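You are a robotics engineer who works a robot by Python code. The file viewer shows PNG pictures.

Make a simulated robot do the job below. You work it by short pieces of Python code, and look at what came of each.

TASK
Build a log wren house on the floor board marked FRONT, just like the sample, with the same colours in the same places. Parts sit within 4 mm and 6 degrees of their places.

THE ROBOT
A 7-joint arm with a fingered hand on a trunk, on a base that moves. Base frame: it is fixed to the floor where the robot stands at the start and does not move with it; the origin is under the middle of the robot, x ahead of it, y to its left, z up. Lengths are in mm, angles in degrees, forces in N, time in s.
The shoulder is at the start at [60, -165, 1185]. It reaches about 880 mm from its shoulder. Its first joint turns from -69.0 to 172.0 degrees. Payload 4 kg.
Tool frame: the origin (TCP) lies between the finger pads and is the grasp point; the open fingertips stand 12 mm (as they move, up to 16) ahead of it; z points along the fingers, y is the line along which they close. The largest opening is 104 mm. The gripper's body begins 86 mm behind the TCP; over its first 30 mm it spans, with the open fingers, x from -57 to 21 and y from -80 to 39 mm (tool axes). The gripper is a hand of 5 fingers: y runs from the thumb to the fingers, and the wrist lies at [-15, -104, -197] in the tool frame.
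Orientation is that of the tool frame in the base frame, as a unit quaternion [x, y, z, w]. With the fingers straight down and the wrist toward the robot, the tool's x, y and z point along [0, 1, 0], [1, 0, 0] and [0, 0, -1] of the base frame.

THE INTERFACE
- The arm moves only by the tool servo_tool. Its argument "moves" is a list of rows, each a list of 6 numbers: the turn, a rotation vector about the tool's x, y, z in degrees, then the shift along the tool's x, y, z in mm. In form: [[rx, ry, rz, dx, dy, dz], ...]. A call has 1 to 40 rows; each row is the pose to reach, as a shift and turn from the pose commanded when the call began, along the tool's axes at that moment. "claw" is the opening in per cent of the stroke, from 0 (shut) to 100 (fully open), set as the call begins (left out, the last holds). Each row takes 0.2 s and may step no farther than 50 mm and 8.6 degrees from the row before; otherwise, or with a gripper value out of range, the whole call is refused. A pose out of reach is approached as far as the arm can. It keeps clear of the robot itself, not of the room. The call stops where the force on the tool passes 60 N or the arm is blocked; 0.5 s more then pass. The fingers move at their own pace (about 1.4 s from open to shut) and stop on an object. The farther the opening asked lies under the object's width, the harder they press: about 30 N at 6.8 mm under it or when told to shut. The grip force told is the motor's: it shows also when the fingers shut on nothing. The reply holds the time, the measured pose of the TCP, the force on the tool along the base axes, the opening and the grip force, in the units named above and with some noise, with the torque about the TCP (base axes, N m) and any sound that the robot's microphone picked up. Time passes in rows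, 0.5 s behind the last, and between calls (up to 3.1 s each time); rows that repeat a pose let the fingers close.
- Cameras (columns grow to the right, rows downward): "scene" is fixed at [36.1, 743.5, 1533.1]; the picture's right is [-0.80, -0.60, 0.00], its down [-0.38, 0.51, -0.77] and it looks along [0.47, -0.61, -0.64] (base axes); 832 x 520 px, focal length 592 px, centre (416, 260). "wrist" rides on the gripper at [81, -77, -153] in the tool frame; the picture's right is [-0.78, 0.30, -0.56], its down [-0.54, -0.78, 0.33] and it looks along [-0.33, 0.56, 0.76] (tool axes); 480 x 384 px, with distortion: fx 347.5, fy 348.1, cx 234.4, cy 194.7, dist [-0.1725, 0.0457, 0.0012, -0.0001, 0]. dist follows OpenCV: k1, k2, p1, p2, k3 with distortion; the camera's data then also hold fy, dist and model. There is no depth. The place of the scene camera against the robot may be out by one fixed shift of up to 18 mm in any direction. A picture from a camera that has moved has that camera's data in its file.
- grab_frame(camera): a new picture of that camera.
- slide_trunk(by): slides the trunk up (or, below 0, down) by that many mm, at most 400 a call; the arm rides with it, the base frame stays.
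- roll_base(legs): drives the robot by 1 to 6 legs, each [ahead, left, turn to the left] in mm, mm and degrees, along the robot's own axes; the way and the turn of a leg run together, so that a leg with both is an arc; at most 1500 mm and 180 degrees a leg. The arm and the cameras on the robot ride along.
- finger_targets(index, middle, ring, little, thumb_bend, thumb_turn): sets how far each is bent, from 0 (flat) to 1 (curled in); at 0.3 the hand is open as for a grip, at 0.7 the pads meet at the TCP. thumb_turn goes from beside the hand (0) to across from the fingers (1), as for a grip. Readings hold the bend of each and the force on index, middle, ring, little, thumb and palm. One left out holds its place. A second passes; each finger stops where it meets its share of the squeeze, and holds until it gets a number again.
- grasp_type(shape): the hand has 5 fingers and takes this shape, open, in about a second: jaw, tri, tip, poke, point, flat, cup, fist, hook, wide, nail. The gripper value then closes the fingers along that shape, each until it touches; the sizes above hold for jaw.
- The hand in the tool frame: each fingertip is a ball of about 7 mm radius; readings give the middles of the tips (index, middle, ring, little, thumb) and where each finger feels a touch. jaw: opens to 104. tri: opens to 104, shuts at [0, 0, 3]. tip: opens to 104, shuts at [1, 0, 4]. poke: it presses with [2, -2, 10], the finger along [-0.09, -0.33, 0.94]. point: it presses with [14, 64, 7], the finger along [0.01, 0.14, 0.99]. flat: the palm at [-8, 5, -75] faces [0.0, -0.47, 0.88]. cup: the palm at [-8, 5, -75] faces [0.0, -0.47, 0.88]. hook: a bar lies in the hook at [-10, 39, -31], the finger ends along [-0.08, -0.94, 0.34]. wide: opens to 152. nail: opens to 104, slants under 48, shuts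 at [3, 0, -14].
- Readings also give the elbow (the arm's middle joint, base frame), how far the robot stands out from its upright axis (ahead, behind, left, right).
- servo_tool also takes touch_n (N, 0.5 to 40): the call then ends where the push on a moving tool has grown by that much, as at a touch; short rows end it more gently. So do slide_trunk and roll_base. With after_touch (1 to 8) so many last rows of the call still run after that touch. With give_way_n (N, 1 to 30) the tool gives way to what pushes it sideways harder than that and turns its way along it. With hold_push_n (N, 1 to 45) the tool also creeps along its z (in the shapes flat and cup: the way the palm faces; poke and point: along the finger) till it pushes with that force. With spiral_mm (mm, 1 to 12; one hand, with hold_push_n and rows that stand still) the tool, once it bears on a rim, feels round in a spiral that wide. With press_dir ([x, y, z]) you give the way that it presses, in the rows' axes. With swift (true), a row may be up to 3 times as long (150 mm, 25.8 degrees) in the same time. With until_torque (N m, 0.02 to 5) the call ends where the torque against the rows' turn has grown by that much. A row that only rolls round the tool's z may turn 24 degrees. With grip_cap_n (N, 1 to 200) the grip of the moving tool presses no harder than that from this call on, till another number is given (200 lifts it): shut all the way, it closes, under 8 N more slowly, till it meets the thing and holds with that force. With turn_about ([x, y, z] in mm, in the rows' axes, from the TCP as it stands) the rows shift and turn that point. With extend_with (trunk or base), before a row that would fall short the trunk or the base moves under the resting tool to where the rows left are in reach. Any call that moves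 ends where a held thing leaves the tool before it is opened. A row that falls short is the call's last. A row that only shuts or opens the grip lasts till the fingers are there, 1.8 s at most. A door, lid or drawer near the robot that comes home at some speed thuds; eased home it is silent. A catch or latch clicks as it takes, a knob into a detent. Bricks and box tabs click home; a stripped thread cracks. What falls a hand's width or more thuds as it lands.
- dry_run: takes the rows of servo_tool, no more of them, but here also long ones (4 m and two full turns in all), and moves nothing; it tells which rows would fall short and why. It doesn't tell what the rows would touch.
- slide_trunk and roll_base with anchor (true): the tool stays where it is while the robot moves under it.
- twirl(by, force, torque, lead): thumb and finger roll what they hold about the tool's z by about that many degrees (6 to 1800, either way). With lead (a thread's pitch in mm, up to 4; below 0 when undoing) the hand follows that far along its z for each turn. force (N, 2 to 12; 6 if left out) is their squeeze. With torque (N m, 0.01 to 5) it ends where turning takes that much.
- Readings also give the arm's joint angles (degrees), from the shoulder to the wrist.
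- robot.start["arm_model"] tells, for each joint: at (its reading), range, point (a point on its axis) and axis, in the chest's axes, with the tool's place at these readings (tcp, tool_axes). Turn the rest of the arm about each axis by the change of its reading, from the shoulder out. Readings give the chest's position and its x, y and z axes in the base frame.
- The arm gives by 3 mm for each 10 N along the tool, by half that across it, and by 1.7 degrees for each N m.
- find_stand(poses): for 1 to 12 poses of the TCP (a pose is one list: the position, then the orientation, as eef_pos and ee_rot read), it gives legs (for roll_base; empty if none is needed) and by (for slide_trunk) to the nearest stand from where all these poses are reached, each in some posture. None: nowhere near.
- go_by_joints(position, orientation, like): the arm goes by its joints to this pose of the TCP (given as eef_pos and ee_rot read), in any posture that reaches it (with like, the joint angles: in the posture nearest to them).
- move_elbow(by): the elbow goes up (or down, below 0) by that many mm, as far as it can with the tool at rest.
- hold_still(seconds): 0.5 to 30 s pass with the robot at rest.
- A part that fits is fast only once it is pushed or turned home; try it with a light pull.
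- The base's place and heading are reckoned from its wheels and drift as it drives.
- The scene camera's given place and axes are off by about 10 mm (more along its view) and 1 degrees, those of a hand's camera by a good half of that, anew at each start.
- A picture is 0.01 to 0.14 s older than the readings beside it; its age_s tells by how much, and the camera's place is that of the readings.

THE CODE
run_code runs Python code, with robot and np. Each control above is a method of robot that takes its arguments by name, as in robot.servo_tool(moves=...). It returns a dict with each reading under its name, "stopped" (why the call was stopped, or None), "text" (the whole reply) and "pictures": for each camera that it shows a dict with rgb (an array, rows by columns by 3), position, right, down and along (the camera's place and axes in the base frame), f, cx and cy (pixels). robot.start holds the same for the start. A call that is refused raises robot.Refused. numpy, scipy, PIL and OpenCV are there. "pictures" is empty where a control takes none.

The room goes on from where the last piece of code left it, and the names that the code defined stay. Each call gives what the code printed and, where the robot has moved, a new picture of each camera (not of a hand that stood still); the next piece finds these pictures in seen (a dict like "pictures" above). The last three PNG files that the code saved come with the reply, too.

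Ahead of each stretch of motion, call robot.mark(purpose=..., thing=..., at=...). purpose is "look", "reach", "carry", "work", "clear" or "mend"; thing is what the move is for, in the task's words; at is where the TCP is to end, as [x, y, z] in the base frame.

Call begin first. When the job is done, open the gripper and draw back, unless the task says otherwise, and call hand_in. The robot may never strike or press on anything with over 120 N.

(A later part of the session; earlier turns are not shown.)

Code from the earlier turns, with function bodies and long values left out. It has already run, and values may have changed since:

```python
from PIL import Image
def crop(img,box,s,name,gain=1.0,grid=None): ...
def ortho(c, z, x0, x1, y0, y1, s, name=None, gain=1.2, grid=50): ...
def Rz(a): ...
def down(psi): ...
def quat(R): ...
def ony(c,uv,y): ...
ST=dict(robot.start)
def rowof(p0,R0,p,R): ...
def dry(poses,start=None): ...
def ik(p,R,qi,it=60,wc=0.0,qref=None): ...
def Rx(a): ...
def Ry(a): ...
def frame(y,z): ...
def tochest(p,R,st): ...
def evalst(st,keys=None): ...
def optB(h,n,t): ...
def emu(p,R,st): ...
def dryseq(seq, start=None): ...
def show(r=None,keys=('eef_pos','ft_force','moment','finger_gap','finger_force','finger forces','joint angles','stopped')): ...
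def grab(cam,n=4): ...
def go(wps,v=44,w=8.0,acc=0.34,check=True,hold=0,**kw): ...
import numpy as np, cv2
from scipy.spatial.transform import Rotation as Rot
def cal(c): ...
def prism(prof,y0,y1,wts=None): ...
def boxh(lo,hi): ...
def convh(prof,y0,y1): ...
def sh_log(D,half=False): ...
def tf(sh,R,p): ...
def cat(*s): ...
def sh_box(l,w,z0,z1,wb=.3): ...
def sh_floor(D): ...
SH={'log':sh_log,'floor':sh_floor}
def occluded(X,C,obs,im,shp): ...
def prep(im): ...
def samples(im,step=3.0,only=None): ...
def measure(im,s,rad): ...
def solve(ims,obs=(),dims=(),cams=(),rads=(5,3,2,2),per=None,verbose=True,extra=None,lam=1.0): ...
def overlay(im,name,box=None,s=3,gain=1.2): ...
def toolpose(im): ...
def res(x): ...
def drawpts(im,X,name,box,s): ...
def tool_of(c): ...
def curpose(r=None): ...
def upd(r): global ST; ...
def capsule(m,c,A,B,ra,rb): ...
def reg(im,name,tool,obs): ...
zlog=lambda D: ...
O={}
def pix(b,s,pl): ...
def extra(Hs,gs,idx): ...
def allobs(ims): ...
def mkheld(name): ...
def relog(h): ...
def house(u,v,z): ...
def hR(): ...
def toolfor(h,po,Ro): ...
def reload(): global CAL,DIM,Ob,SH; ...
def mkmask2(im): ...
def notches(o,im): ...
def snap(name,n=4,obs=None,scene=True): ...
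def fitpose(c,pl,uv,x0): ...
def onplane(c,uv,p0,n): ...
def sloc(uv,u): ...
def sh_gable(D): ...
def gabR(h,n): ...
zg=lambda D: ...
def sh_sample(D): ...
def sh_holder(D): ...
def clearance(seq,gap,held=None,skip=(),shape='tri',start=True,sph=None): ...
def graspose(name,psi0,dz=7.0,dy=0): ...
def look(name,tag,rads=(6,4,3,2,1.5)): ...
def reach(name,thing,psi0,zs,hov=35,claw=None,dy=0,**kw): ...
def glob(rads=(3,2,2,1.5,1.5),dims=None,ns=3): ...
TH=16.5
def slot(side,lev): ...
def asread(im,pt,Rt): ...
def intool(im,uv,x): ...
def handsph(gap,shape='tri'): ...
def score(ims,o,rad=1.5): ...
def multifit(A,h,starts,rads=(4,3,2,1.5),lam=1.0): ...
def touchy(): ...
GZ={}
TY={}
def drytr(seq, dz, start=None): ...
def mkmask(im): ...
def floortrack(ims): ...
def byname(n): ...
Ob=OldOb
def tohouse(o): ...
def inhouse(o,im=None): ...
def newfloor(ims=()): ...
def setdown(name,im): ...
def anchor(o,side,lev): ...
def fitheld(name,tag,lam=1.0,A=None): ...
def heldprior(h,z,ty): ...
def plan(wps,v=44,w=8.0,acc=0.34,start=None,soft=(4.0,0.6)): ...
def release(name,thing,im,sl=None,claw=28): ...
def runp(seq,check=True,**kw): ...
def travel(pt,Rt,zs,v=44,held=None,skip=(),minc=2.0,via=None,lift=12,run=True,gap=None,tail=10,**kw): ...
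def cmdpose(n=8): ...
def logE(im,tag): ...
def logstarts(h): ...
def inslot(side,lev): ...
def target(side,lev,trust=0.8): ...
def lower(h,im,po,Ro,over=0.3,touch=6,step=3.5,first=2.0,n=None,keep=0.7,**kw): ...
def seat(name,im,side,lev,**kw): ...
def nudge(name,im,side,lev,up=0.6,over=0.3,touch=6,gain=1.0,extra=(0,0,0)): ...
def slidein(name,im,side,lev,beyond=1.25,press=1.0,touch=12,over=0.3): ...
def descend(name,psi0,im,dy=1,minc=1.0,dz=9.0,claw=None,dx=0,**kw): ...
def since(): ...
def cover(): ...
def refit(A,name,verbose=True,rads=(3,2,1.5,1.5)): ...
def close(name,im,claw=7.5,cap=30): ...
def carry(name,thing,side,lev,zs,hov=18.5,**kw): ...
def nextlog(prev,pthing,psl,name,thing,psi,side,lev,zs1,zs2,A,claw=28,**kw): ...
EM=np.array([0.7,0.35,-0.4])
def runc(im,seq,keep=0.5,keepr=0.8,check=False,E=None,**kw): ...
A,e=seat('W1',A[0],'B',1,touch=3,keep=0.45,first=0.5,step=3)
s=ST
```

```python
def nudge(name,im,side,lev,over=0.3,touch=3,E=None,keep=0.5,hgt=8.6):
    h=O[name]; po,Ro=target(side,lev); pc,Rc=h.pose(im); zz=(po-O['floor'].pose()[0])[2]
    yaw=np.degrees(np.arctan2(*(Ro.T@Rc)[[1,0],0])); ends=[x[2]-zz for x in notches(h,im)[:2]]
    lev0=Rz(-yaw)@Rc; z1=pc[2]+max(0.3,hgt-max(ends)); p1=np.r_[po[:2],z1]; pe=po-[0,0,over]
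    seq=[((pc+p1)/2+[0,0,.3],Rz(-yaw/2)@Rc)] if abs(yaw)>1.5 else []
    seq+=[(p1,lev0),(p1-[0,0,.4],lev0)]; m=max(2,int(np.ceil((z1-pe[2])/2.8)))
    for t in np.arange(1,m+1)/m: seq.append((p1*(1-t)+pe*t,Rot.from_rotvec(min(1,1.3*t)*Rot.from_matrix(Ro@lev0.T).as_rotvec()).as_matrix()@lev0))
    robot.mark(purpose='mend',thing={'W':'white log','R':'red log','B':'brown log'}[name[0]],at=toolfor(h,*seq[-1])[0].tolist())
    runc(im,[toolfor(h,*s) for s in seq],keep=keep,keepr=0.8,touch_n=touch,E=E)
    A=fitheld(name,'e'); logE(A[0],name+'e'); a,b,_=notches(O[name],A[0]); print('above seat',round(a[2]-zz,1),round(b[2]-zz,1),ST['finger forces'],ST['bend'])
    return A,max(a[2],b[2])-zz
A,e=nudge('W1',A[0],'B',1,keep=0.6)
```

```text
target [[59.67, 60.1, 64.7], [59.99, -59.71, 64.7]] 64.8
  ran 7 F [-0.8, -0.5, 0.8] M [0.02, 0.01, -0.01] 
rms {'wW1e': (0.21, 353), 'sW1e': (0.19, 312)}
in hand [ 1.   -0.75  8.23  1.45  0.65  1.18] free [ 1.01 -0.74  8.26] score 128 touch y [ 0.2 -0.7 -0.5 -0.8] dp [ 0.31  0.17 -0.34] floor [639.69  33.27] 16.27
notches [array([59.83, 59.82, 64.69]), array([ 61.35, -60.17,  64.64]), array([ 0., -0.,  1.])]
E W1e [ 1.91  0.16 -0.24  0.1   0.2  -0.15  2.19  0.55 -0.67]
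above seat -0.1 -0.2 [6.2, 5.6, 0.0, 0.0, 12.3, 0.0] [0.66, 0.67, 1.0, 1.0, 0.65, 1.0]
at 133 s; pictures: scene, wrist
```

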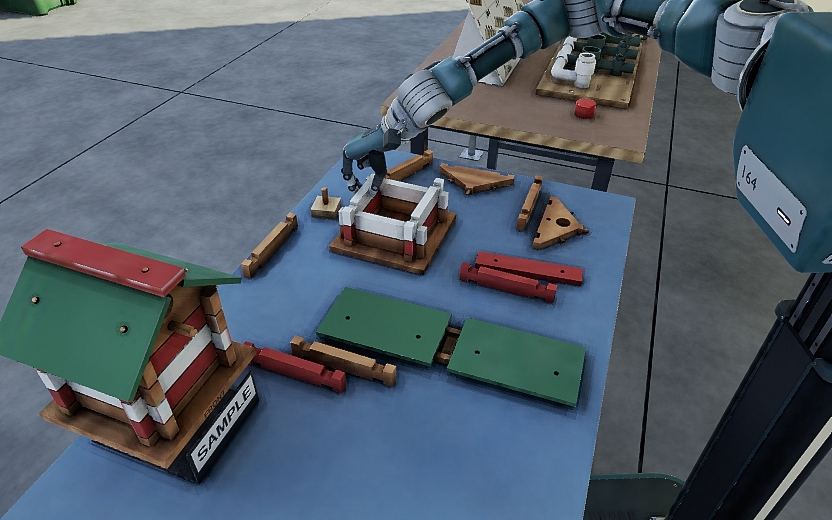

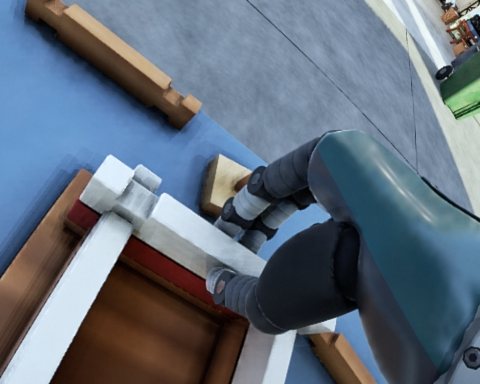

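```python
def close2(name,im,b=(0.668,0.668,0.655)):
    o=O[name]; te,Re=tooleff(im); po,Ro=o.pose()
    if (Re.T@Ro)[0,0]<0: Ro=Ro@Rz(180)
    upd(robot.finger_targets(index=b[0],middle=b[1],thumb_bend=b[2]))
    print('grip',ST['finger_gap'],ST['bend'],ST['finger forces'],ST['fingertips'],ST.get('touch'),'F',ST['ft_force'],ST['shape'])
    h=Ob(name+'h',o.kind,Re.T@(po-te),Re.T@Ro,held=True); O[name]=h; GZ[name]=h.p[2]; TY[name]=[touchy()]
    A=snap(name+'c',scene=False); s=multifit(A,h,logstarts(h),lam=2); solve(A,[h],rads=(1.5,1.5),extra=heldprior(h,GZ[name],touchy()),verbose=False)
    print('in hand',relog(h),'score',round(s),'z before',round(GZ[name],1))
    return h
A=release('W1','white log',A[0],('B',1),claw=28); cover()
assert abs(O['W1'].p[2]-64.7)<2
A,d=reach('B2','brown log',17,950,dy=1); assert d<3
A=descend('B2',17,A[0],dy=0.5); h=close2('B2',A[0])
```

```text
rms {'wW1r': (0.24, 299), 'sW1r': (0.19, 311)}
W1 seated [array([59.8, 59.8, 64.3]), array([ 60.6, -60.2,  64.6]), array([-0.,  0.,  1.])] F [0.2, 0.5, 0.1]
clear {'W1': (5.8, 0.5, 10), 'B2': (20.0, 10.0, 10), 'R1': (20.7, 0.2, 10), 'W3': (36.6, 0.2, 0)}
  ran 10 rows; exec err uvz [-3.4  0.   1.3] [ 0.05  0.17 -0.04] F [0.2, 0.1, -0.2] q [ 75.  35. -96.  46.  61. -42.  51.] 
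rms {'wB2a': (0.17, 82), 'sB2a': (0.18, 11)}
B2 moved [-0.1  0.   0. ] -0.0 sd [0.13 0.14 0.  ]
clear {'B2': 6.5, 'table': 12.8, 'W3': 64.1, 'W1': 64.2}
E wB2a [ 0.05  0.17  0.73  0.19  0.22 -0.17 -0.97  0.44  0.13]
  ran 4 F [-0.3, 0.0, -0.8] M [0.01, 0.03, -0.02] 
[0.1, 0.0, 0.1, 0.0, 0.0, 0.1] 28.6
rms {'wB2g': (0.18, 74), 'sB2g': (0.17, 8)}
B2 moved [ 0. -0.  0.] 0.0 sd [0.14 0.11 0.  ]
in tool [-0.2 -1.1  8.8]
grip 13.3 [0.66, 0.66, 0.95, 0.96, 0.65, 1.0] [1.8, 2.0, 0.0, 0.0, 4.1, 0.0] [[6.4, 11.3, 3.7], [-11.0, 11.5, 4.2], [-24.8, -6.4, -54.8], [-35.5, -8.6, -62.0], [0.7, -14.7, 3.2]] [[5.0, 7.0, 3.4], [-11.1, 6.7, 4.7], None, None, [-0.1, -8.6, 2.6]] F [-0.2, -0.3, 1.4] fingers
in hand [-1.01 -0.85  8.87 -0.03 -0.1   1.76] score 90 z before 8.8
at 140 s; pictures: scene, wrist
```

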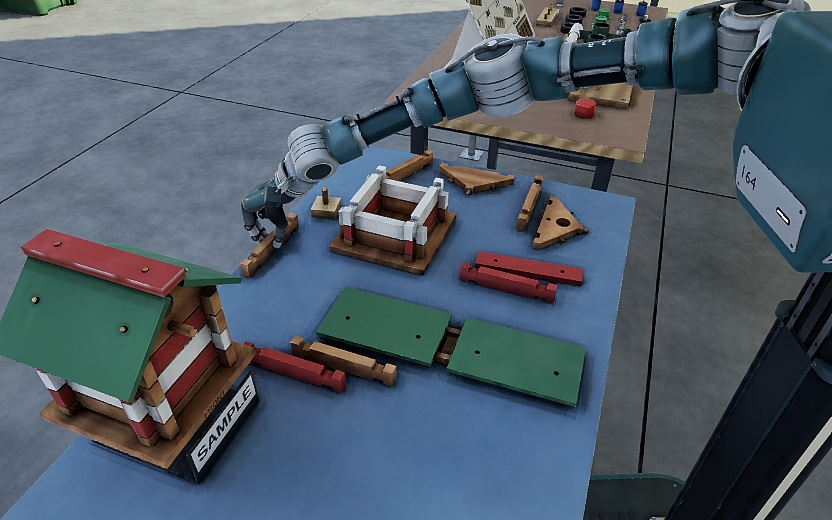

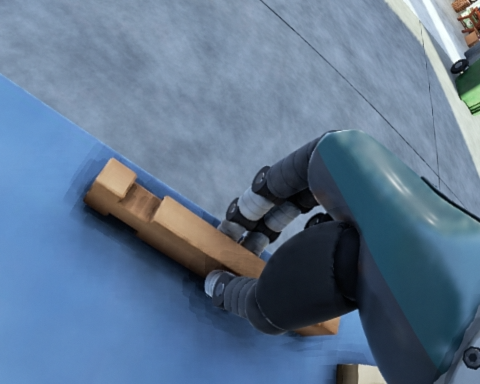

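```python
_mk2=mkmask
def mkmask(im):
    if im['st']['shape']=='fingers' and im['st']['finger_gap']<20:
        st=im['st']; im['st']=dict(st,shape='tri',finger_gap=10); _mk2(im); im['st']=st
    else: _mk2(im)
w=byname('wB2c'); mkmask(w); solve([w],[h],rads=(2,1.5,1.5),extra=heldprior(h,GZ['B2'],touchy())); print(relog(h))
A=carry('B2','brown log','L',2,985)
overlay(A[0],'a.png',(0,30,400,384),2.5,1.3)
```

```text
rms {'wB2c': (0.21, 102)}
[-1.09 -0.77  8.62 -0.09 -0.48  1.76]
target [[-60.07, 60.1, 80.7], [59.8, 59.85, 80.7]] 80.7
clear {'W2': (4.6, 18.0, 73), 'W1': (5.2, 18.0, 62), 'table': (15.9, 0.2, 5), 'W3': (20.4, 18.0, 85)}
  ran 18 rows; exec err uvz [-3.2 -1.7 -0.5] [-0.23 -0.43 -0.  ] F [0.0, 0.6, -0.3] q [ 70.  68. -83.  80. 119. -60. -70.] 
rms {'wB2p': (0.22, 492), 'sB2p': (0.19, 295)}
in hand [-1.02 -0.47  8.59  0.94 -0.37  1.02] free [-0.99 -0.55  8.39] score 124 touch y [-0.9 -1.2] dp [0.28 0.33 0.33] floor [639.34  33.43] 16.48
notches [array([-61.91,  57.91,  98.33]), array([58.09, 58.78, 98.96]), array([-0.01,  0.02,  1.  ])]
W3[[-60.4, 59.9, 49.0], [59.6, 59.9, 49.4]] W4[[-59.7, -59.9, 49.1], [60.3, -60.0, 49.3]] W2[[-59.9, 60.1, 65.0], [-59.7, -59.9, 64.9]] W1[[59.8, 59.7, 65.0], [60.7, -60.3, 65.2]]
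floor [639.34  33.4 ] 16.37 in hand [-1.03 -0.44  8.66  0.99 -0.41  1.05] notches [array([-61.72,  57.77,  98.62]), array([58.27, 58.91, 99.29]), array([-0.01,  0.02,  1.  ])] dp [0.88 0.37 0.1 ]
E B2p [-1.31 -1.22  0.31 -0.15 -0.05 -0.04 -2.28 -1.28 -0.01]
[2.2, 1.9, 0.0, 0.0, 4.2, 0.1] 13.1
at 144 s; pictures: scene, wrist, a.png
```

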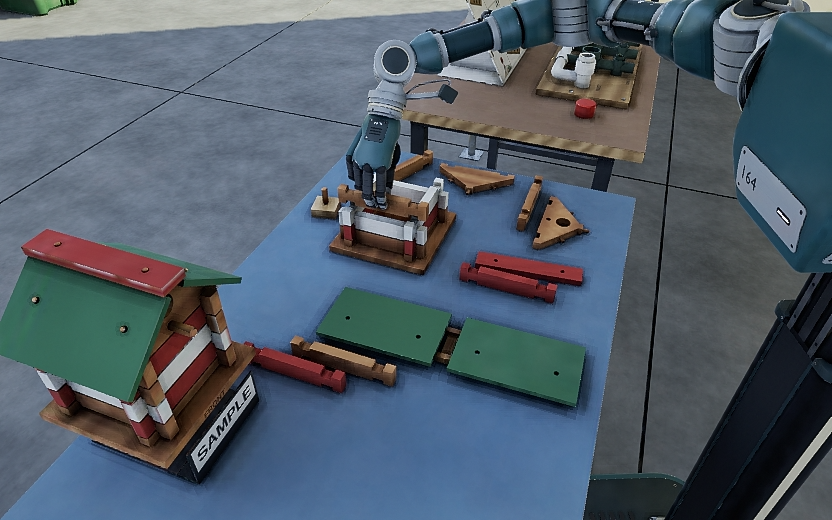

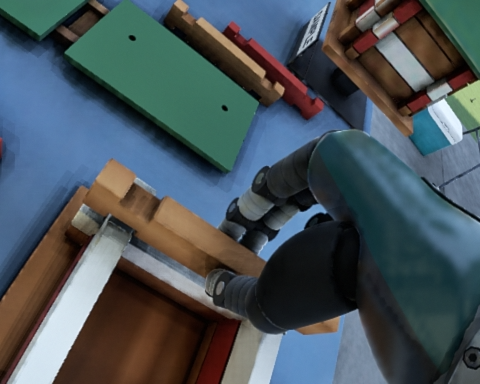

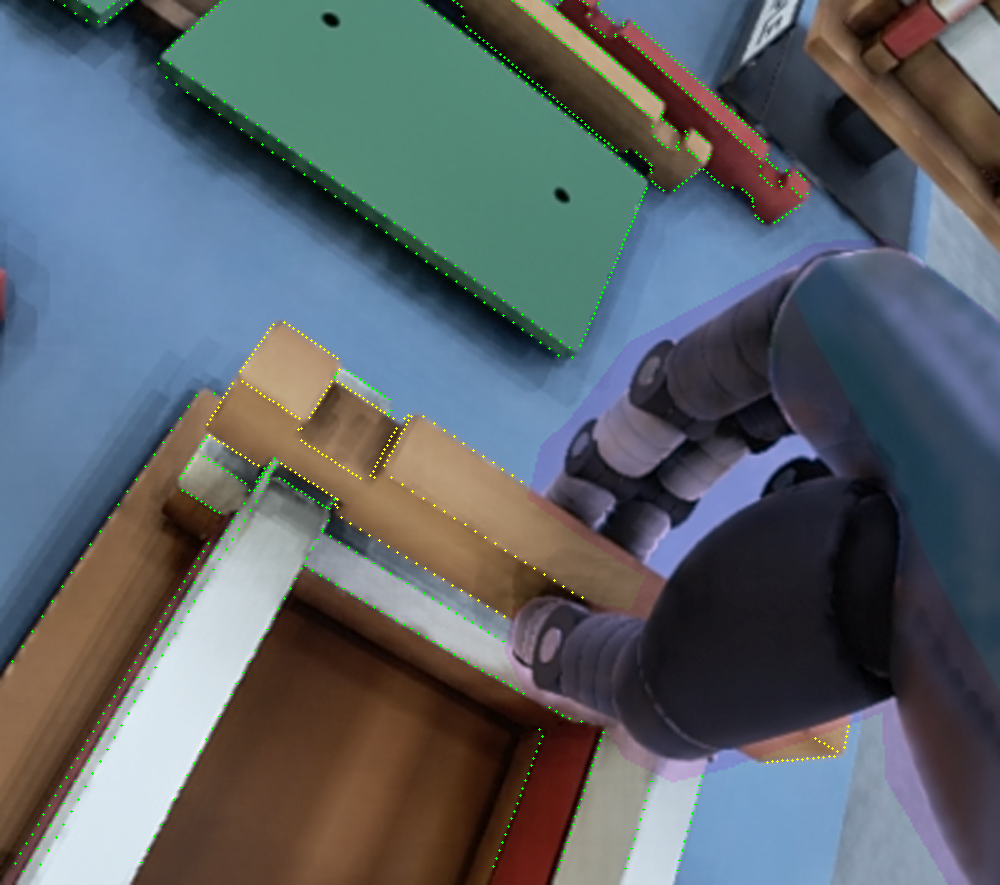

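```python
A,e=seat('B2',A[0],'L',2,touch=2.5,keep=0.35,first=0.8,step=3); s=ST; print(s['finger_gap'],s['finger forces'])
```

```text
target [[-59.92, 60.05, 80.7], [59.87, 59.75, 80.7]] 80.9
  ran 8 F [-0.5, 0.1, 0.5] M [-0.01, 0.01, 0.02] 
rms {'wB2d': (0.21, 496), 'sB2d': (0.19, 289)}
in hand [-1.04 -0.49  8.53  0.67 -0.81  1.11] free [-1.06 -0.45  8.6 ] score 118 touch y [-0.9 -1.2 -1.1] dp [-0.39  0.61 -1.11] floor [639.54  33.55] 16.45
notches [array([-59.99,  60.68,  80.58]), array([60.01, 60.07, 80.89]), array([-0., -0.,  1.])]
E B2d [ 0.18  0.65 -0.09 -0.39  0.21 -0.1   0.49  1.92 -0.47]
above seat -0.3 0.0
13.1 [2.2, 2.1, 0.0, 0.0, 4.2, 0.0]
at 147 s; pictures: scene, wrist
```

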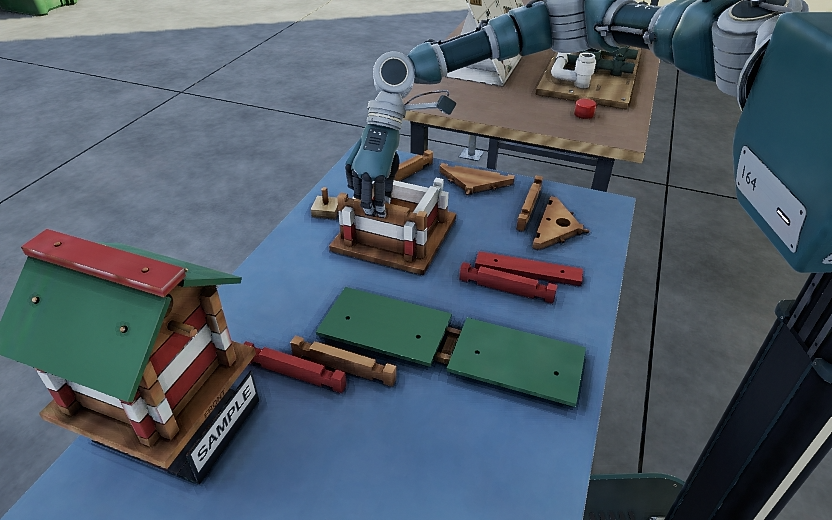

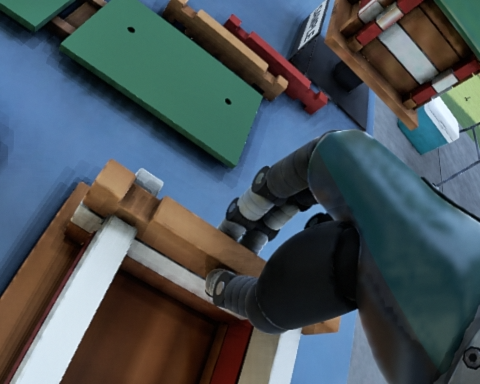

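```python
def mkmask(im):
    if im['st']['shape']=='fingers' and im['st']['finger_gap']<50:
        st=im['st']; im['st']=dict(st,shape='tri',finger_gap=10 if st['finger_gap']<18 else st['finger_gap']); _mk2(im); im['st']=st
    else: _mk2(im)
def release(name,thing,im,sl=None,b=0.598):
    robot.mark(purpose='clear',thing=thing,at=curpose()[0].tolist())
    o=setdown(name,im); upd(robot.finger_targets(index=b,middle=b,thumb_bend=b)); f=newfloor()
    if sl: anchor(o,*sl); o.p=o.anchor[0].copy(); o.R=o.anchor[1].copy()
    A=snap(name+'r'); solve(A,[o,f],rads=(5,3,2,1.5),per=(0.7,0.002)); print(name,'seated',[x.round(1) for x in notches(o,A[0])],'F',ST['ft_force'],ST['finger_gap'],ST['fingertips'])
    return A
def nextlog(prev,pthing,psl,name,thing,psi,side,lev,zs1,zs2,A,b=0.598,**kw):
    A=release(prev,pthing,A[0],psl,b=b); cover()
    assert abs(O[prev].p[2]-O[prev].anchor[0][2])<2
    kw.setdefault('dy',0.5); kw.setdefault('dx',2)
    A,d=reach(name,thing,psi,zs1,dy=kw['dy']); assert d<3
    A=descend(name,psi,A[0],**kw); h=close2(name,A[0]); assert min(ST['finger forces'][:2])>.7
    A=carry(name,thing,side,lev,zs2)
    overlay(A[0],'a.png',(0,30,400,384),2.5,1.3); return A
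A=nextlog('B2','brown log',('L',2),'B1','brown log',0,'R',2,975,985,A)
```

```text
rms {'wB2r': (0.21, 463), 'sB2r': (0.18, 285)}
B2 seated [array([-59.9,  60.4,  80.9]), array([60.1, 60.2, 80.9]), array([-0.,  0.,  1.])] F [-0.7, 0.7, 0.3] 30.0 [[6.3, 21.2, 4.0], [-10.4, 22.0, 4.9], [-24.8, -6.4, -54.8], [-36.2, -8.7, -62.1], [-1.3, -23.1, 3.2]]
clear {'B2': (7.1, 0.2, 10), 'B1': (20.4, 20.0, 0), 'W3': (22.1, 0.2, 10), 'W2': (35.4, 0.2, 0)}
  ran 20 rows; exec err uvz [ 1.   0.5 -1. ] [ 0.48  0.16 -0.12] F [0.6, -0.2, 0.1] q [ 65.  81. -94.  79.  51. -40.  71.] 
rms {'wB1a': (0.16, 83), 'sB1a': (0.19, 9)}
B1 moved [0.  0.2 0. ] -0.0 sd [0.13 0.14 0.  ]
clear {'B1': 6.9, 'table': 12.8, 'GB': 51.6, 'W1': 73.4}
E wB1a [ 0.84  0.33 -0.41  0.2   0.26 -0.12  1.28  0.69 -0.59]
  ran 4 F [-0.1, 0.6, -0.2] M [-0.01, 0.03, 0.03] 
[0.0, 0.1, 0.1, 0.0, 0.0, 0.0] 29.4
rms {'wB1g': (0.22, 69), 'sB1g': (0.18, 5)}
B1 moved [0.2 0.3 0. ] 0.1 sd [0.13 0.11 0.  ]
in tool [-1.8 -1.1  7.3]
grip 13.2 [0.66, 0.66, 0.95, 0.96, 0.65, 1.0] [2.8, 2.2, 0.0, 0.0, 4.8, 0.0] [[5.8, 12.1, 4.1], [-12.4, 12.4, 4.0], [-24.8, -6.4, -54.8], [-36.2, -8.7, -62.1], [-0.5, -14.9, 2.6]] [[7.1, 7.5, 3.5], [-11.9, 5.8, 4.4], None, None, [0.1, -9.2, 3.1]] F [1.3, 0.5, -0.4] fingers
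in hand [-1.75 -1.2   7.57  0.88 -0.11  2.34] score 113 z before 7.3
target [[-59.71, -59.95, 80.7], [60.54, -60.24, 80.7]] 80.9
clear {'W1': (4.5, 21.0, 62), 'W2': (4.8, 21.0, 82), 'table': (15.2, 0.2, 5), 'W4': (20.3, 21.0, 59)}
  ran 21 rows; exec err uvz [-0.3  0.3 -0.6] [-0.35  0.07 -0.17] F [-0.7, 0.5, -0.5] q [ 72.  76. -88.  71. 130. -67. -88.] 
rms {'wB1p': (0.22, 591), 'sB1p': (0.18, 301)}
in hand [-1.65 -0.84  7.79  3.12 -2.14  1.57] free [-1.73 -0.75  7.99] score 120 touch y [-1.3 -1. ] dp [-0.55 -0.9  -1.22] floor [639.64  33.2 ] 16.39
notches [array([-61.67, -59.97,  97.55]), array([ 58.26, -58.72, 101.42]), array([-0.03,  0.04,  1.  ])]
W4[[-59.8, -60.1, 48.9], [60.2, -60.0, 49.2]] W2[[-59.9, 60.1, 64.6], [-59.5, -59.9, 64.4]] W1[[59.8, 59.4, 65.4], [60.3, -60.6, 65.5]] B2[[-59.9, 60.3, 80.8], [60.1, 60.0, 80.8]]
floor [639.54  33.39] 16.4 in hand [-1.64 -0.88  7.71  3.1  -2.11  1.55] notches [array([-61.6 , -60.07,  97.44]), array([ 58.33, -58.77, 101.21]), array([-0.03,  0.04,  1.  ])] dp [-0.54 -0.81 -0.95]
E B1p [ 0.84  0.62 -1.25  0.03  0.32 -0.22  2.38  0.44 -1.92]
[2.8, 2.0, 0.0, 0.0, 4.6, 0.1] 13.1
at 159 s; pictures: scene, wrist, a.png
```

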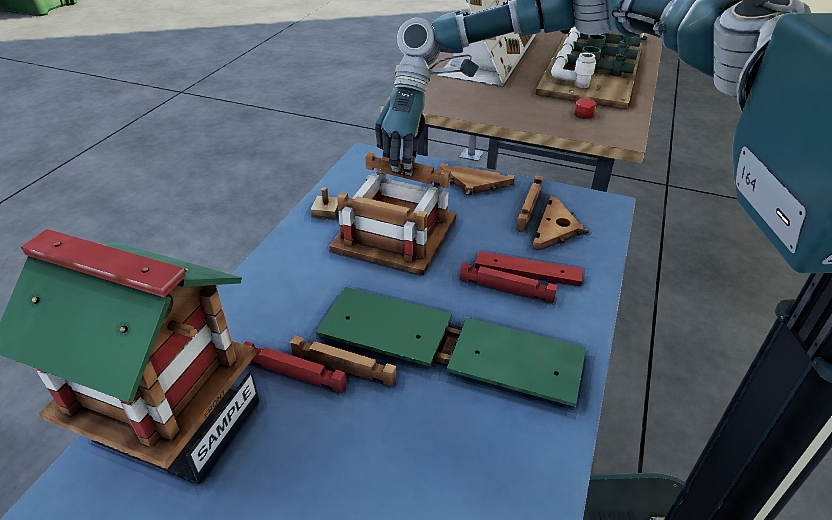

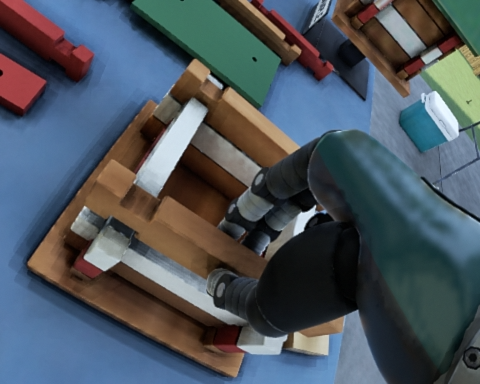

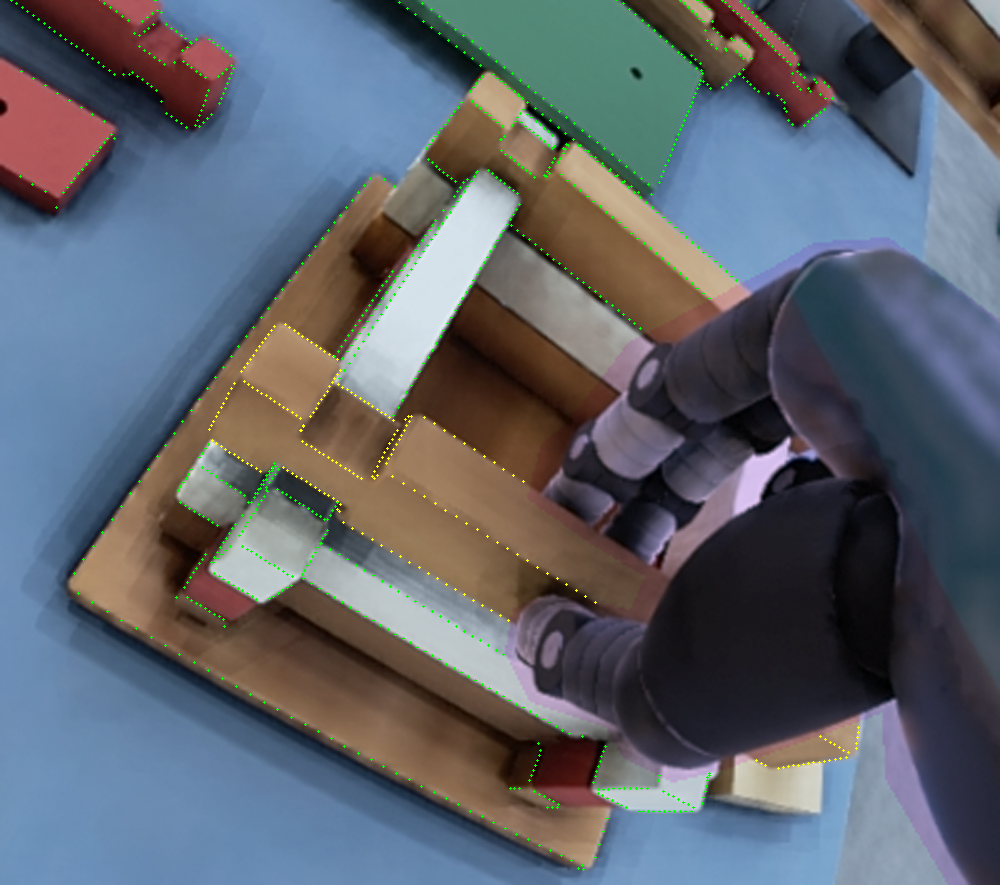

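```python
A,e=seat('B1',A[0],'R',2,touch=2.5,keep=0.4,first=0.8,step=3); s=ST; print(s['finger_gap'],s['finger forces'])
```

```text
target [[-59.57, -59.91, 80.7], [60.22, -60.44, 80.7]] 80.8
  ran 8 F [0.1, -0.1, 1.3] M [0.0, 0.01, 0.01] 
rms {'wB1d': (0.23, 553), 'sB1d': (0.19, 291)}
in hand [-1.72 -0.54  7.44  2.1  -2.31  1.56] free [-1.71 -0.62  7.42] score 102 touch y [-1.3 -1.  -0.9] dp [-0.27 -0.13 -0.9 ] floor [639.59  33.22] 16.4
notches [array([-59.83, -60.08,  80.46]), array([ 60.16, -60.57,  81.07]), array([-0.01, -0.01,  1.  ])]
E B1d [ 0.33 -0.26 -0.62 -0.17  0.11 -0.12  0.84  0.04 -1.34]
above seat -0.4 0.2
13.0 [2.9, 2.0, 0.1, 0.1, 4.8, 0.1]
at 161 s; pictures: scene, wrist
```

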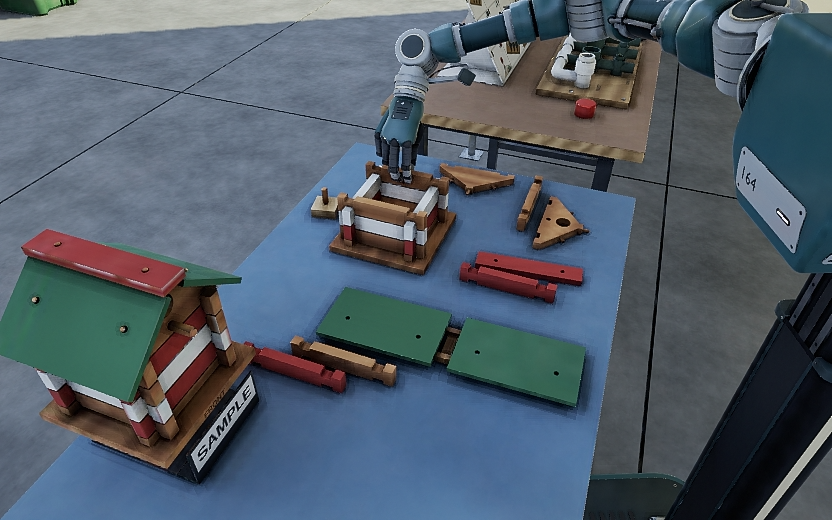

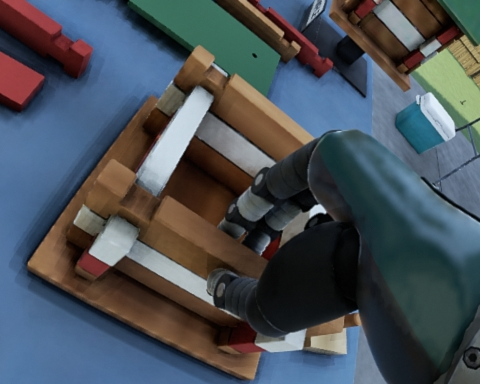

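```python
def travel(pt,Rt,zs,v=44,held=None,skip=(),minc=2.0,via=None,lift=12,run=True,gap=None,tail=10,za=None,zb=None,**kw):
    p,R=curpose(); a=np.r_[p[:2],max(za or zs,p[2]+lift+10)]; b=np.r_[pt[:2],max(zb or zs,pt[2]+tail+15)]
    w=[(p+[0,0,lift],R),(a,R)]+(via or [])+[(b,Rt),(pt+[0,0,tail],Rt),(pt,Rt)]
    seq=plan(w,v=v,start=(p,R)); gap=gap or max(ST['finger_gap'],16 if held is not None else 0)
    cl=clearance(seq,gap,held,skip); print('clear',{k:(a,float(b),c) for k,(a,b,c) in cl.items()})
    if not run: print(len(seq),dryseq(seq)['text'].split('\n')[0]); return seq
    assert min(v[0] for v in cl.values())>=minc,'clearance'
    runp(seq,**kw)
A=release('B1','brown log',A[0],('R',2)); cover()
assert abs(O['B1'].p[2]-80.7)<2
A,d=reach('R4','red log',107,985,dy=0.5,zb=945); assert d<3
A=descend('R4',107,A[0],dy=0.5,dx=1); h=close2('R4',A[0]); assert min(ST['finger forces'][:2])>.7
A=carry('R4','red log','B',2,1010,za=985)
overlay(A[0],'a.png',(0,30,400,384),2.5,1.3)
```

```text
rms {'wB1r': (0.23, 522), 'sB1r': (0.19, 289)}
B1 seated [array([-59.9, -60.4,  80.7]), array([ 60.1, -60.6,  80.6]), array([ 0., -0.,  1.])] F [0.2, 0.8, -0.5] 29.6 [[6.1, 21.2, 4.0], [-10.8, 20.6, 4.5], [-24.8, -6.4, -54.8], [-36.2, -8.7, -62.1], [-1.6, -22.5, 2.1]]
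clear {'B1': (7.0, 0.8, 10), 'R4': (20.2, 12.0, 0), 'W4': (20.4, 0.2, 10), 'W2': (34.8, 0.2, 0)}
  ran 12 rows; exec err uvz [-1.2  0.5  0.2] [ 0.31 -0.03  0.23] F [0.4, 0.7, 0.0] q [ 55.  87. -93. 126.  91. -28. -42.] 
rms {'wR4a': (0.2, 71), 'sR4a': (0.23, 14)}
R4 moved [-0.1  0.   0. ] -0.0 sd [0.15 0.14 0.  ]
clear {'R4': 6.7, 'table': 12.8, 'cap': 14.6, 'G2': 72.9}
E wR4a [-0.02 -0.27 -0.71  0.1   0.09  0.06 -0.14  0.7  -1.49]
  ran 4 F [0.1, 0.1, 0.1] M [0.01, 0.01, -0.03] 
[0.1, 0.1, 0.0, 0.0, 0.0, 0.1] 29.1
rms {'wR4g': (0.23, 63), 'sR4g': (0.22, 10)}
R4 moved [-0. -0.  0.] 0.1 sd [0.12 0.17 0.  ]
in tool [-1.5  0.8  9.1]
grip 13.3 [0.65, 0.66, 0.95, 0.96, 0.65, 1.0] [2.7, 1.7, 0.0, 0.0, 4.4, 0.0] [[6.2, 13.4, 4.2], [-10.4, 11.6, 4.0], [-24.8, -6.4, -54.8], [-36.2, -8.7, -62.1], [0.1, -15.1, 2.2]] [[6.2, 7.0, 3.9], [-10.6, 5.6, 3.9], None, None, [-0.4, -9.9, 2.7]] F [0.4, -0.2, 0.8] fingers
in hand [-1.16 -0.89  9.18  0.66 -0.07  3.75] score 102 z before 9.1
target [[60.11, 59.98, 96.7], [60.11, -60.53, 96.7]] 96.7
clear {'B2': (4.8, 18.0, 83), 'B1': (5.0, 18.0, 62), 'table': (17.2, 0.2, 0), 'cap': (18.6, 0.2, 62)}
  ran 18 rows; exec err uvz [ 0.8  5.7 -0.5] [-0.25 -0.01  0.14] F [0.2, -0.2, -0.8] q [ 69.  73. -82.  97.  50. -54.  57.] 
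rms {'wR4p': (0.24, 218), 'sR4p': (0.19, 269)}
in hand [-1.35 -0.79  9.56  2.11 -1.46  3.24] free [-1.42 -0.61  9.94] score 127 touch y [-1.8 -0.9] dp [-0.4   0.09  0.01] floor [639.57  33.32] 16.43
notches [array([ 60.16,  65.43, 112.31]), array([ 61.47, -54.51, 115.73]), array([0.03, 0.03, 1.  ])]
W2[[-60.0, 59.8, 64.8], [-59.5, -60.2, 64.5]] W1[[59.9, 59.5, 65.1], [60.3, -60.5, 65.1]] B2[[-60.0, 60.1, 80.9], [60.0, 59.9, 80.8]] B1[[-59.9, -60.5, 80.7], [60.1, -60.7, 80.7]]
floor [639.58  33.35] 16.35 in hand [-1.35 -0.79  9.55  2.1  -1.46  3.24] notches [array([ 60.03,  65.46, 112.43]), array([ 61.51, -54.49, 115.85]), array([0.03, 0.03, 1.  ])] dp [-0.31  0.08 -0.07]
E R4p [ 0.95  1.62 -1.15 -0.03  0.1  -0.17  1.23  1.29 -0.9 ]
[2.7, 1.8, 0.1, 0.1, 4.5, 0.0] 13.0
at 171 s; pictures: scene, wrist, a.png
```

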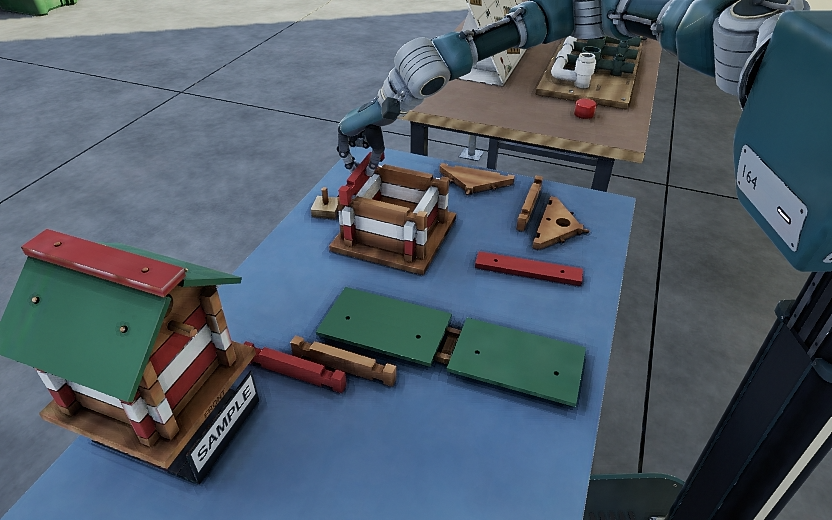

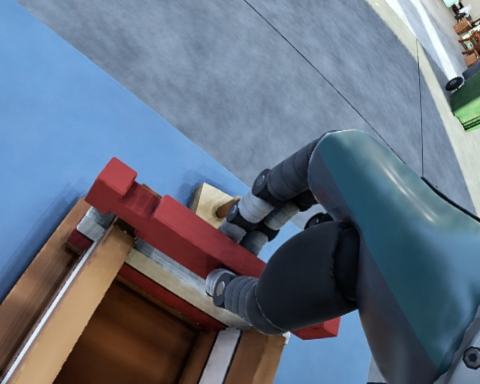

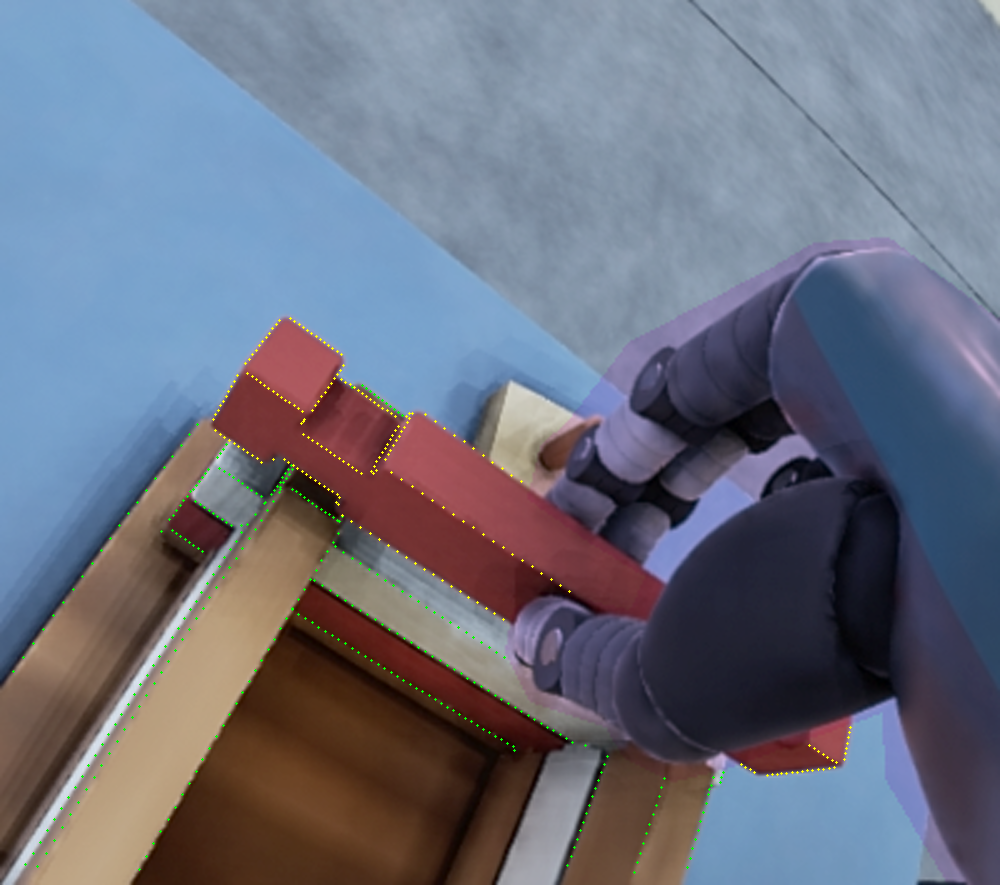

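```python
def runp(seq,check=True,**kw):
    pc,Rc,_=cmdpose(6); p0=pc+Rz(TH)@EM; R0=Rot.from_rotvec(Rz(TH)@[0,0.22,-0.15],degrees=True).as_matrix()@Rc
    rows=[rowof(p0,R0,p,R) for p,R in seq]
    if check:
        t=dryseq(seq,(p0,R0))['text'].split('\n')[0]
        if not t.startswith('every'): raise Exception(t)
    r=upd(robot.servo_tool(moves=rows,**kw)); p,R=curpose()
    print('  ran',len(seq),'rows; exec err uvz',(Rz(-TH)@(p-seq[-1][0])).round(1),Rot.from_matrix(R@seq[-1][1].T).as_rotvec(degrees=True).round(2),'F',ST['ft_force'],'q',np.round(ST['joint angles']),ST['stopped'] or '')
    return r
A,e=seat('R4',A[0],'B',2,touch=2.5,keep=0.35,first=0.3,step=3); s=ST; print(s['finger_gap'],s['finger forces'])
for dx,dz in((0,11),(10,11),(15,11),(20,11)):
    pg,Rg=graspose('R3',107,dz=dz,dy=2); pg=pg+dx*Rg[:,0]
    print(dx,[clearance([(pg+[0,0,hh],Rg),(pg,Rg)],26,start=False,skip=['R3']) for hh in(1,45)])
```

```text
target [[60.0, 59.95, 96.7], [60.07, -60.62, 96.7]] 96.7
  ran 8 F [0.0, 0.8, -0.6] M [0.02, 0.01, -0.01] 
rms {'wR4d': (0.24, 218), 'sR4d': (0.19, 266)}
in hand [-1.48 -0.63  9.63  1.87 -2.    3.23] free [-1.48 -0.62  9.65] score 115 touch y [-1.8 -0.9 -0.6] dp [ 0.38 -0.18 -0.68] floor [639.4   33.51] 16.48
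notches [array([60.74, 59.84, 96.28]), array([ 60.3 , -60.16,  96.81]), array([-0.,  0.,  1.])]
E R4d [ 0.97  1.62 -0.45  0.2   0.25 -0.25  1.12  1.92 -1.37]
above seat -0.5 0.1
13.0 [2.6, 1.8, 0.0, 0.0, 4.8, 0.0]
0 [{'sample': (-8.9, np.float64(0.2), 18), 'B5': (0.6, np.float64(1.0), 12), 'table': (14.8, np.float64(1.0), 0), 'G1': (40.7, np.float64(1.0), 13)}, {'sample': (-8.9, np.float64(0.2), 18), 'B5': (0.6, np.float64(1.0), 12), 'table': (14.8, np.float64(1.0), 0), 'G1': (40.7, np.float64(1.0), 13)}]
10 [{'sample': (-6.9, np.float64(0.2), 19), 'B5': (-0.2, np.float64(1.0), 12), 'table': (14.8, np.float64(1.0), 0), 'G1': (40.9, np.float64(1.0), 13)}, {'sample': (-6.9, np.float64(0.2), 19), 'B5': (-0.2, np.float64(1.0), 12), 'table': (14.8, np.float64(1.0), 0), 'G1': (40.9, np.float64(1.0), 13)}]
15 [{'sample': (-6.9, np.float64(0.2), 19), 'B5': (-0.6, np.float64(1.0), 12), 'table': (14.8, np.float64(1.0), 0), 'G1': (41.1, np.float64(1.0), 13)}, {'sample': (-6.9, np.float64(0.2), 19), 'B5': (-0.6, np.float64(1.0), 12), 'table': (14.8, np.float64(1.0), 0), 'G1': (41.1, np.float64(1.0), 13)}]
20 [{'sample': (-4.8, np.float64(0.2), 19), 'B5': (-0.6, np.float64(1.0), 12), 'table': (14.8, np.float64(1.0), 0), 'G1': (41.2, np.float64(1.0), 13)}, {'sample': (-4.8, np.float64(0.2), 19), 'B5': (-0.6, np.float64(1.0), 12), 'table': (14.8, np.float64(1.0), 0), 'G1': (41.2, np.float64(1.0), 13)}]
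at 173 s; pictures: scene, wrist
```

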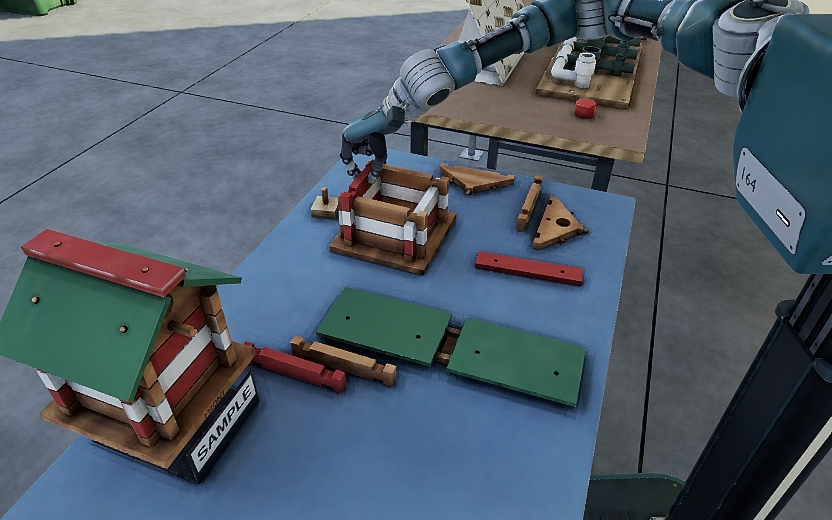

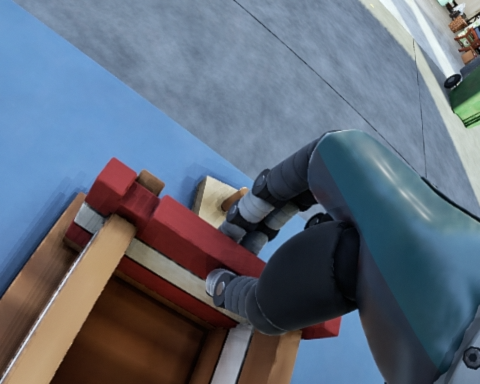

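```python
import inspect
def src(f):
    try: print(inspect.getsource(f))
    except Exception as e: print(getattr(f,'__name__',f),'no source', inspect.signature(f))
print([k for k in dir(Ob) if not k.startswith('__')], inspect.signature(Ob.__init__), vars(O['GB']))
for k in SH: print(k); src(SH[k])
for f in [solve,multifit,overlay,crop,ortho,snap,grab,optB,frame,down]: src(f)
```

```text
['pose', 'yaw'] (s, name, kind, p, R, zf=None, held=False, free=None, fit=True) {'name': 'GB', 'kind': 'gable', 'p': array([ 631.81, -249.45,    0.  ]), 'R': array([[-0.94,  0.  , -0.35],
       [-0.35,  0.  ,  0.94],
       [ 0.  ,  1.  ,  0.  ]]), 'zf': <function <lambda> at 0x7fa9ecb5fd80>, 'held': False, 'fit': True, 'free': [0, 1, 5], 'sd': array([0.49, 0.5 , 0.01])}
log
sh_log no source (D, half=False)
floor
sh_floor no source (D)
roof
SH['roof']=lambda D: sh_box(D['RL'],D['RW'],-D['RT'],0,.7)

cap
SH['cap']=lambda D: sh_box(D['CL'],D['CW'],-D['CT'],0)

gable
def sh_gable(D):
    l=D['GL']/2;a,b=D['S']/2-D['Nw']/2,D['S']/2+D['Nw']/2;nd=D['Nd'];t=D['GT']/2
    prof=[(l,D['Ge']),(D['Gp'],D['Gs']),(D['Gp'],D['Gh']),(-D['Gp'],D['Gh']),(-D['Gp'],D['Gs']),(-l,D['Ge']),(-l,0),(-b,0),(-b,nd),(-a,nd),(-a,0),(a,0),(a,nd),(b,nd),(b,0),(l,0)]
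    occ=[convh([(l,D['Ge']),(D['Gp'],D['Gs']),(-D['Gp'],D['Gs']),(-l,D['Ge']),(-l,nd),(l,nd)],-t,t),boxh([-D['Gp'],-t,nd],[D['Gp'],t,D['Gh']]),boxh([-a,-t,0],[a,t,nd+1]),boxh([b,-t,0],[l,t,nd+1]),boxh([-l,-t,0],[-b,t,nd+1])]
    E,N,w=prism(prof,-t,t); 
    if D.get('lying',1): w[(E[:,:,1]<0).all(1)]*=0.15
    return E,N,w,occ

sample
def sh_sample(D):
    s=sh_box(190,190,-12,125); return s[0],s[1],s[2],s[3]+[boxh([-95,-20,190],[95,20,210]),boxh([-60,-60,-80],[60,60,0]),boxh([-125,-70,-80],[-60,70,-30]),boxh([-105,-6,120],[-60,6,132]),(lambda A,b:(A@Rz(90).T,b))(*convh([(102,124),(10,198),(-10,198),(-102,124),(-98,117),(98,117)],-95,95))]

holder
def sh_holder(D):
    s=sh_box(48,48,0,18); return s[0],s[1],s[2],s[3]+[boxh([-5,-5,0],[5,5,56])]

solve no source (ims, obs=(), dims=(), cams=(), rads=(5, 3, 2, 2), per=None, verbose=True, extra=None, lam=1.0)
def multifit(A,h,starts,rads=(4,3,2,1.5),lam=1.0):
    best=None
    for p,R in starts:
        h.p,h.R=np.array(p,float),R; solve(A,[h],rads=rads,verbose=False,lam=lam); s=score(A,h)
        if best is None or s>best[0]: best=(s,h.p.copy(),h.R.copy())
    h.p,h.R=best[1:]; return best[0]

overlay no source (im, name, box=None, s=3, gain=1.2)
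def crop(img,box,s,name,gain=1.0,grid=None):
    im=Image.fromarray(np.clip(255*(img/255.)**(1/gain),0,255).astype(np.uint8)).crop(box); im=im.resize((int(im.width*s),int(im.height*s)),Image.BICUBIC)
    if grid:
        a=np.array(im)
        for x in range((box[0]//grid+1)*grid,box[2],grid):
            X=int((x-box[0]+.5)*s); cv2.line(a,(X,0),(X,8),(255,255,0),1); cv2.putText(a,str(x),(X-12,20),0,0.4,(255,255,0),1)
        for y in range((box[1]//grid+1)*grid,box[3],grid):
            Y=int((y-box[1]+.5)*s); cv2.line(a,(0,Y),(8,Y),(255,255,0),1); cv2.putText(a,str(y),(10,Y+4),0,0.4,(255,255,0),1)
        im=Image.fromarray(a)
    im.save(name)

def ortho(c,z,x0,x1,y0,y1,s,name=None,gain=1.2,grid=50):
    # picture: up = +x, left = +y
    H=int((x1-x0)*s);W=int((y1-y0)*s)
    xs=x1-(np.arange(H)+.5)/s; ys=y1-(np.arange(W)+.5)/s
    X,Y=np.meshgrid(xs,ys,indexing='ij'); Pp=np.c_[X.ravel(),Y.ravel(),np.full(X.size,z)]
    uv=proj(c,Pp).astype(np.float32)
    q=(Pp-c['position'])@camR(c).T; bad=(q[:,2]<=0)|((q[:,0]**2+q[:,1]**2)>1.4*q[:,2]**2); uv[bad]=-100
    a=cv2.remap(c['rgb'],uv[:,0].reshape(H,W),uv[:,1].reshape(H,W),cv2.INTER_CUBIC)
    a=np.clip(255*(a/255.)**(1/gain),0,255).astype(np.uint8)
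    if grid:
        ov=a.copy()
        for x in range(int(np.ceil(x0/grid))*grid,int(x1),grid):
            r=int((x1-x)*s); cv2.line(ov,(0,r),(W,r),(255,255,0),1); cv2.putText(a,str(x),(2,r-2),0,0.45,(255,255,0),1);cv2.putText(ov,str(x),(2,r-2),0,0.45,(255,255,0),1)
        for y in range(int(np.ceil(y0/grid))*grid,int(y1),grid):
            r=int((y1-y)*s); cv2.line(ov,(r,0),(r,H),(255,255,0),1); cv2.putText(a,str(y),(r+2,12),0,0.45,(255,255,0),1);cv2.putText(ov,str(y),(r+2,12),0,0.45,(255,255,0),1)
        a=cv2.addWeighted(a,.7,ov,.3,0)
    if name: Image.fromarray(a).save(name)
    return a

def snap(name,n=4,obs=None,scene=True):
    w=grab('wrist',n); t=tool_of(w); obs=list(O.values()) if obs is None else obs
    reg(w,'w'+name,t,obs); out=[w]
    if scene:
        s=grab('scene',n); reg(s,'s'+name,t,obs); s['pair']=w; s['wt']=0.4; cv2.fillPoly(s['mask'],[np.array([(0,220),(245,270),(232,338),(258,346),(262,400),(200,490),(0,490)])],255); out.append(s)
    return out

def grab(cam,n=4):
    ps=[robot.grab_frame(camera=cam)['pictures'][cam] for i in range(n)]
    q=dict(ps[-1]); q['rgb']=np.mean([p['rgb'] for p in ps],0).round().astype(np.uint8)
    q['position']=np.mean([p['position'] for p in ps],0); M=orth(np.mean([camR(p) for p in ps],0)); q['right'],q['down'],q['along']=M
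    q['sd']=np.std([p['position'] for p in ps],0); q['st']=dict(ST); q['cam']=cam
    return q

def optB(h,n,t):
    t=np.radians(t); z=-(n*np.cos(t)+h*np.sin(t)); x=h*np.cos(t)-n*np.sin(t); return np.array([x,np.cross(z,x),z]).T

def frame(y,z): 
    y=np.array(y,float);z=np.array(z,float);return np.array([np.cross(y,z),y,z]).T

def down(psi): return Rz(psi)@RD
at 173 s; pictures: none, as the robot has not moved
```

```python
A=release('R4','red log',A[0],('B',2)); cover()
print(curpose()[0], ST['joint angles'])
Image.fromarray(A[1]['rgb']).resize((1664,1040),Image.BICUBIC).save('s.png')
overlay(A[0],'w.png',s=2.5)
for k in ['R3','B5','B4','G1','G2','cap','GF','GB','sample','holder']: print(k,O[k].pose()[0].round(1),round(O[k].yaw(),1))
```

```text
rms {'wR4r': (0.25, 192), 'sR4r': (0.19, 266)}
R4 seated [array([60.4, 59.7, 96.5]), array([ 60.8, -60.3,  96.8]), array([-0.,  0.,  1.])] F [-0.3, -0.4, 0.0] 30.4 [[6.7, 22.1, 4.2], [-10.8, 21.4, 3.3], [-24.8, -6.4, -54.8], [-36.2, -8.7, -62.1], [-0.8, -22.7, 2.7]]
[697.45  52.2  937.87] [69.7, 74.0, -86.8, 96.7, 48.0, -48.4, 61.2]
R3 [542.5 395.7 834.8] 16.5
B5 [491.7 341.5 834.8] 16.6
B4 [ 476.5 -208.3  834.8] 106.9
G1 [490.  244.6 839.2] 18.0
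G2 [285.1 177.9 839.2] 18.1
cap [380.6 -30.6 831. ] 22.8
GF [ 429.5 -172.   828. ] -73.7
GB [ 631.8 -249.5  828. ] -159.6
sample [623.2 554.  897.4] 17.0
holder [794.  61. 819.] 33.0
at 175 s; pictures: scene, wrist, s.png, w.png
```

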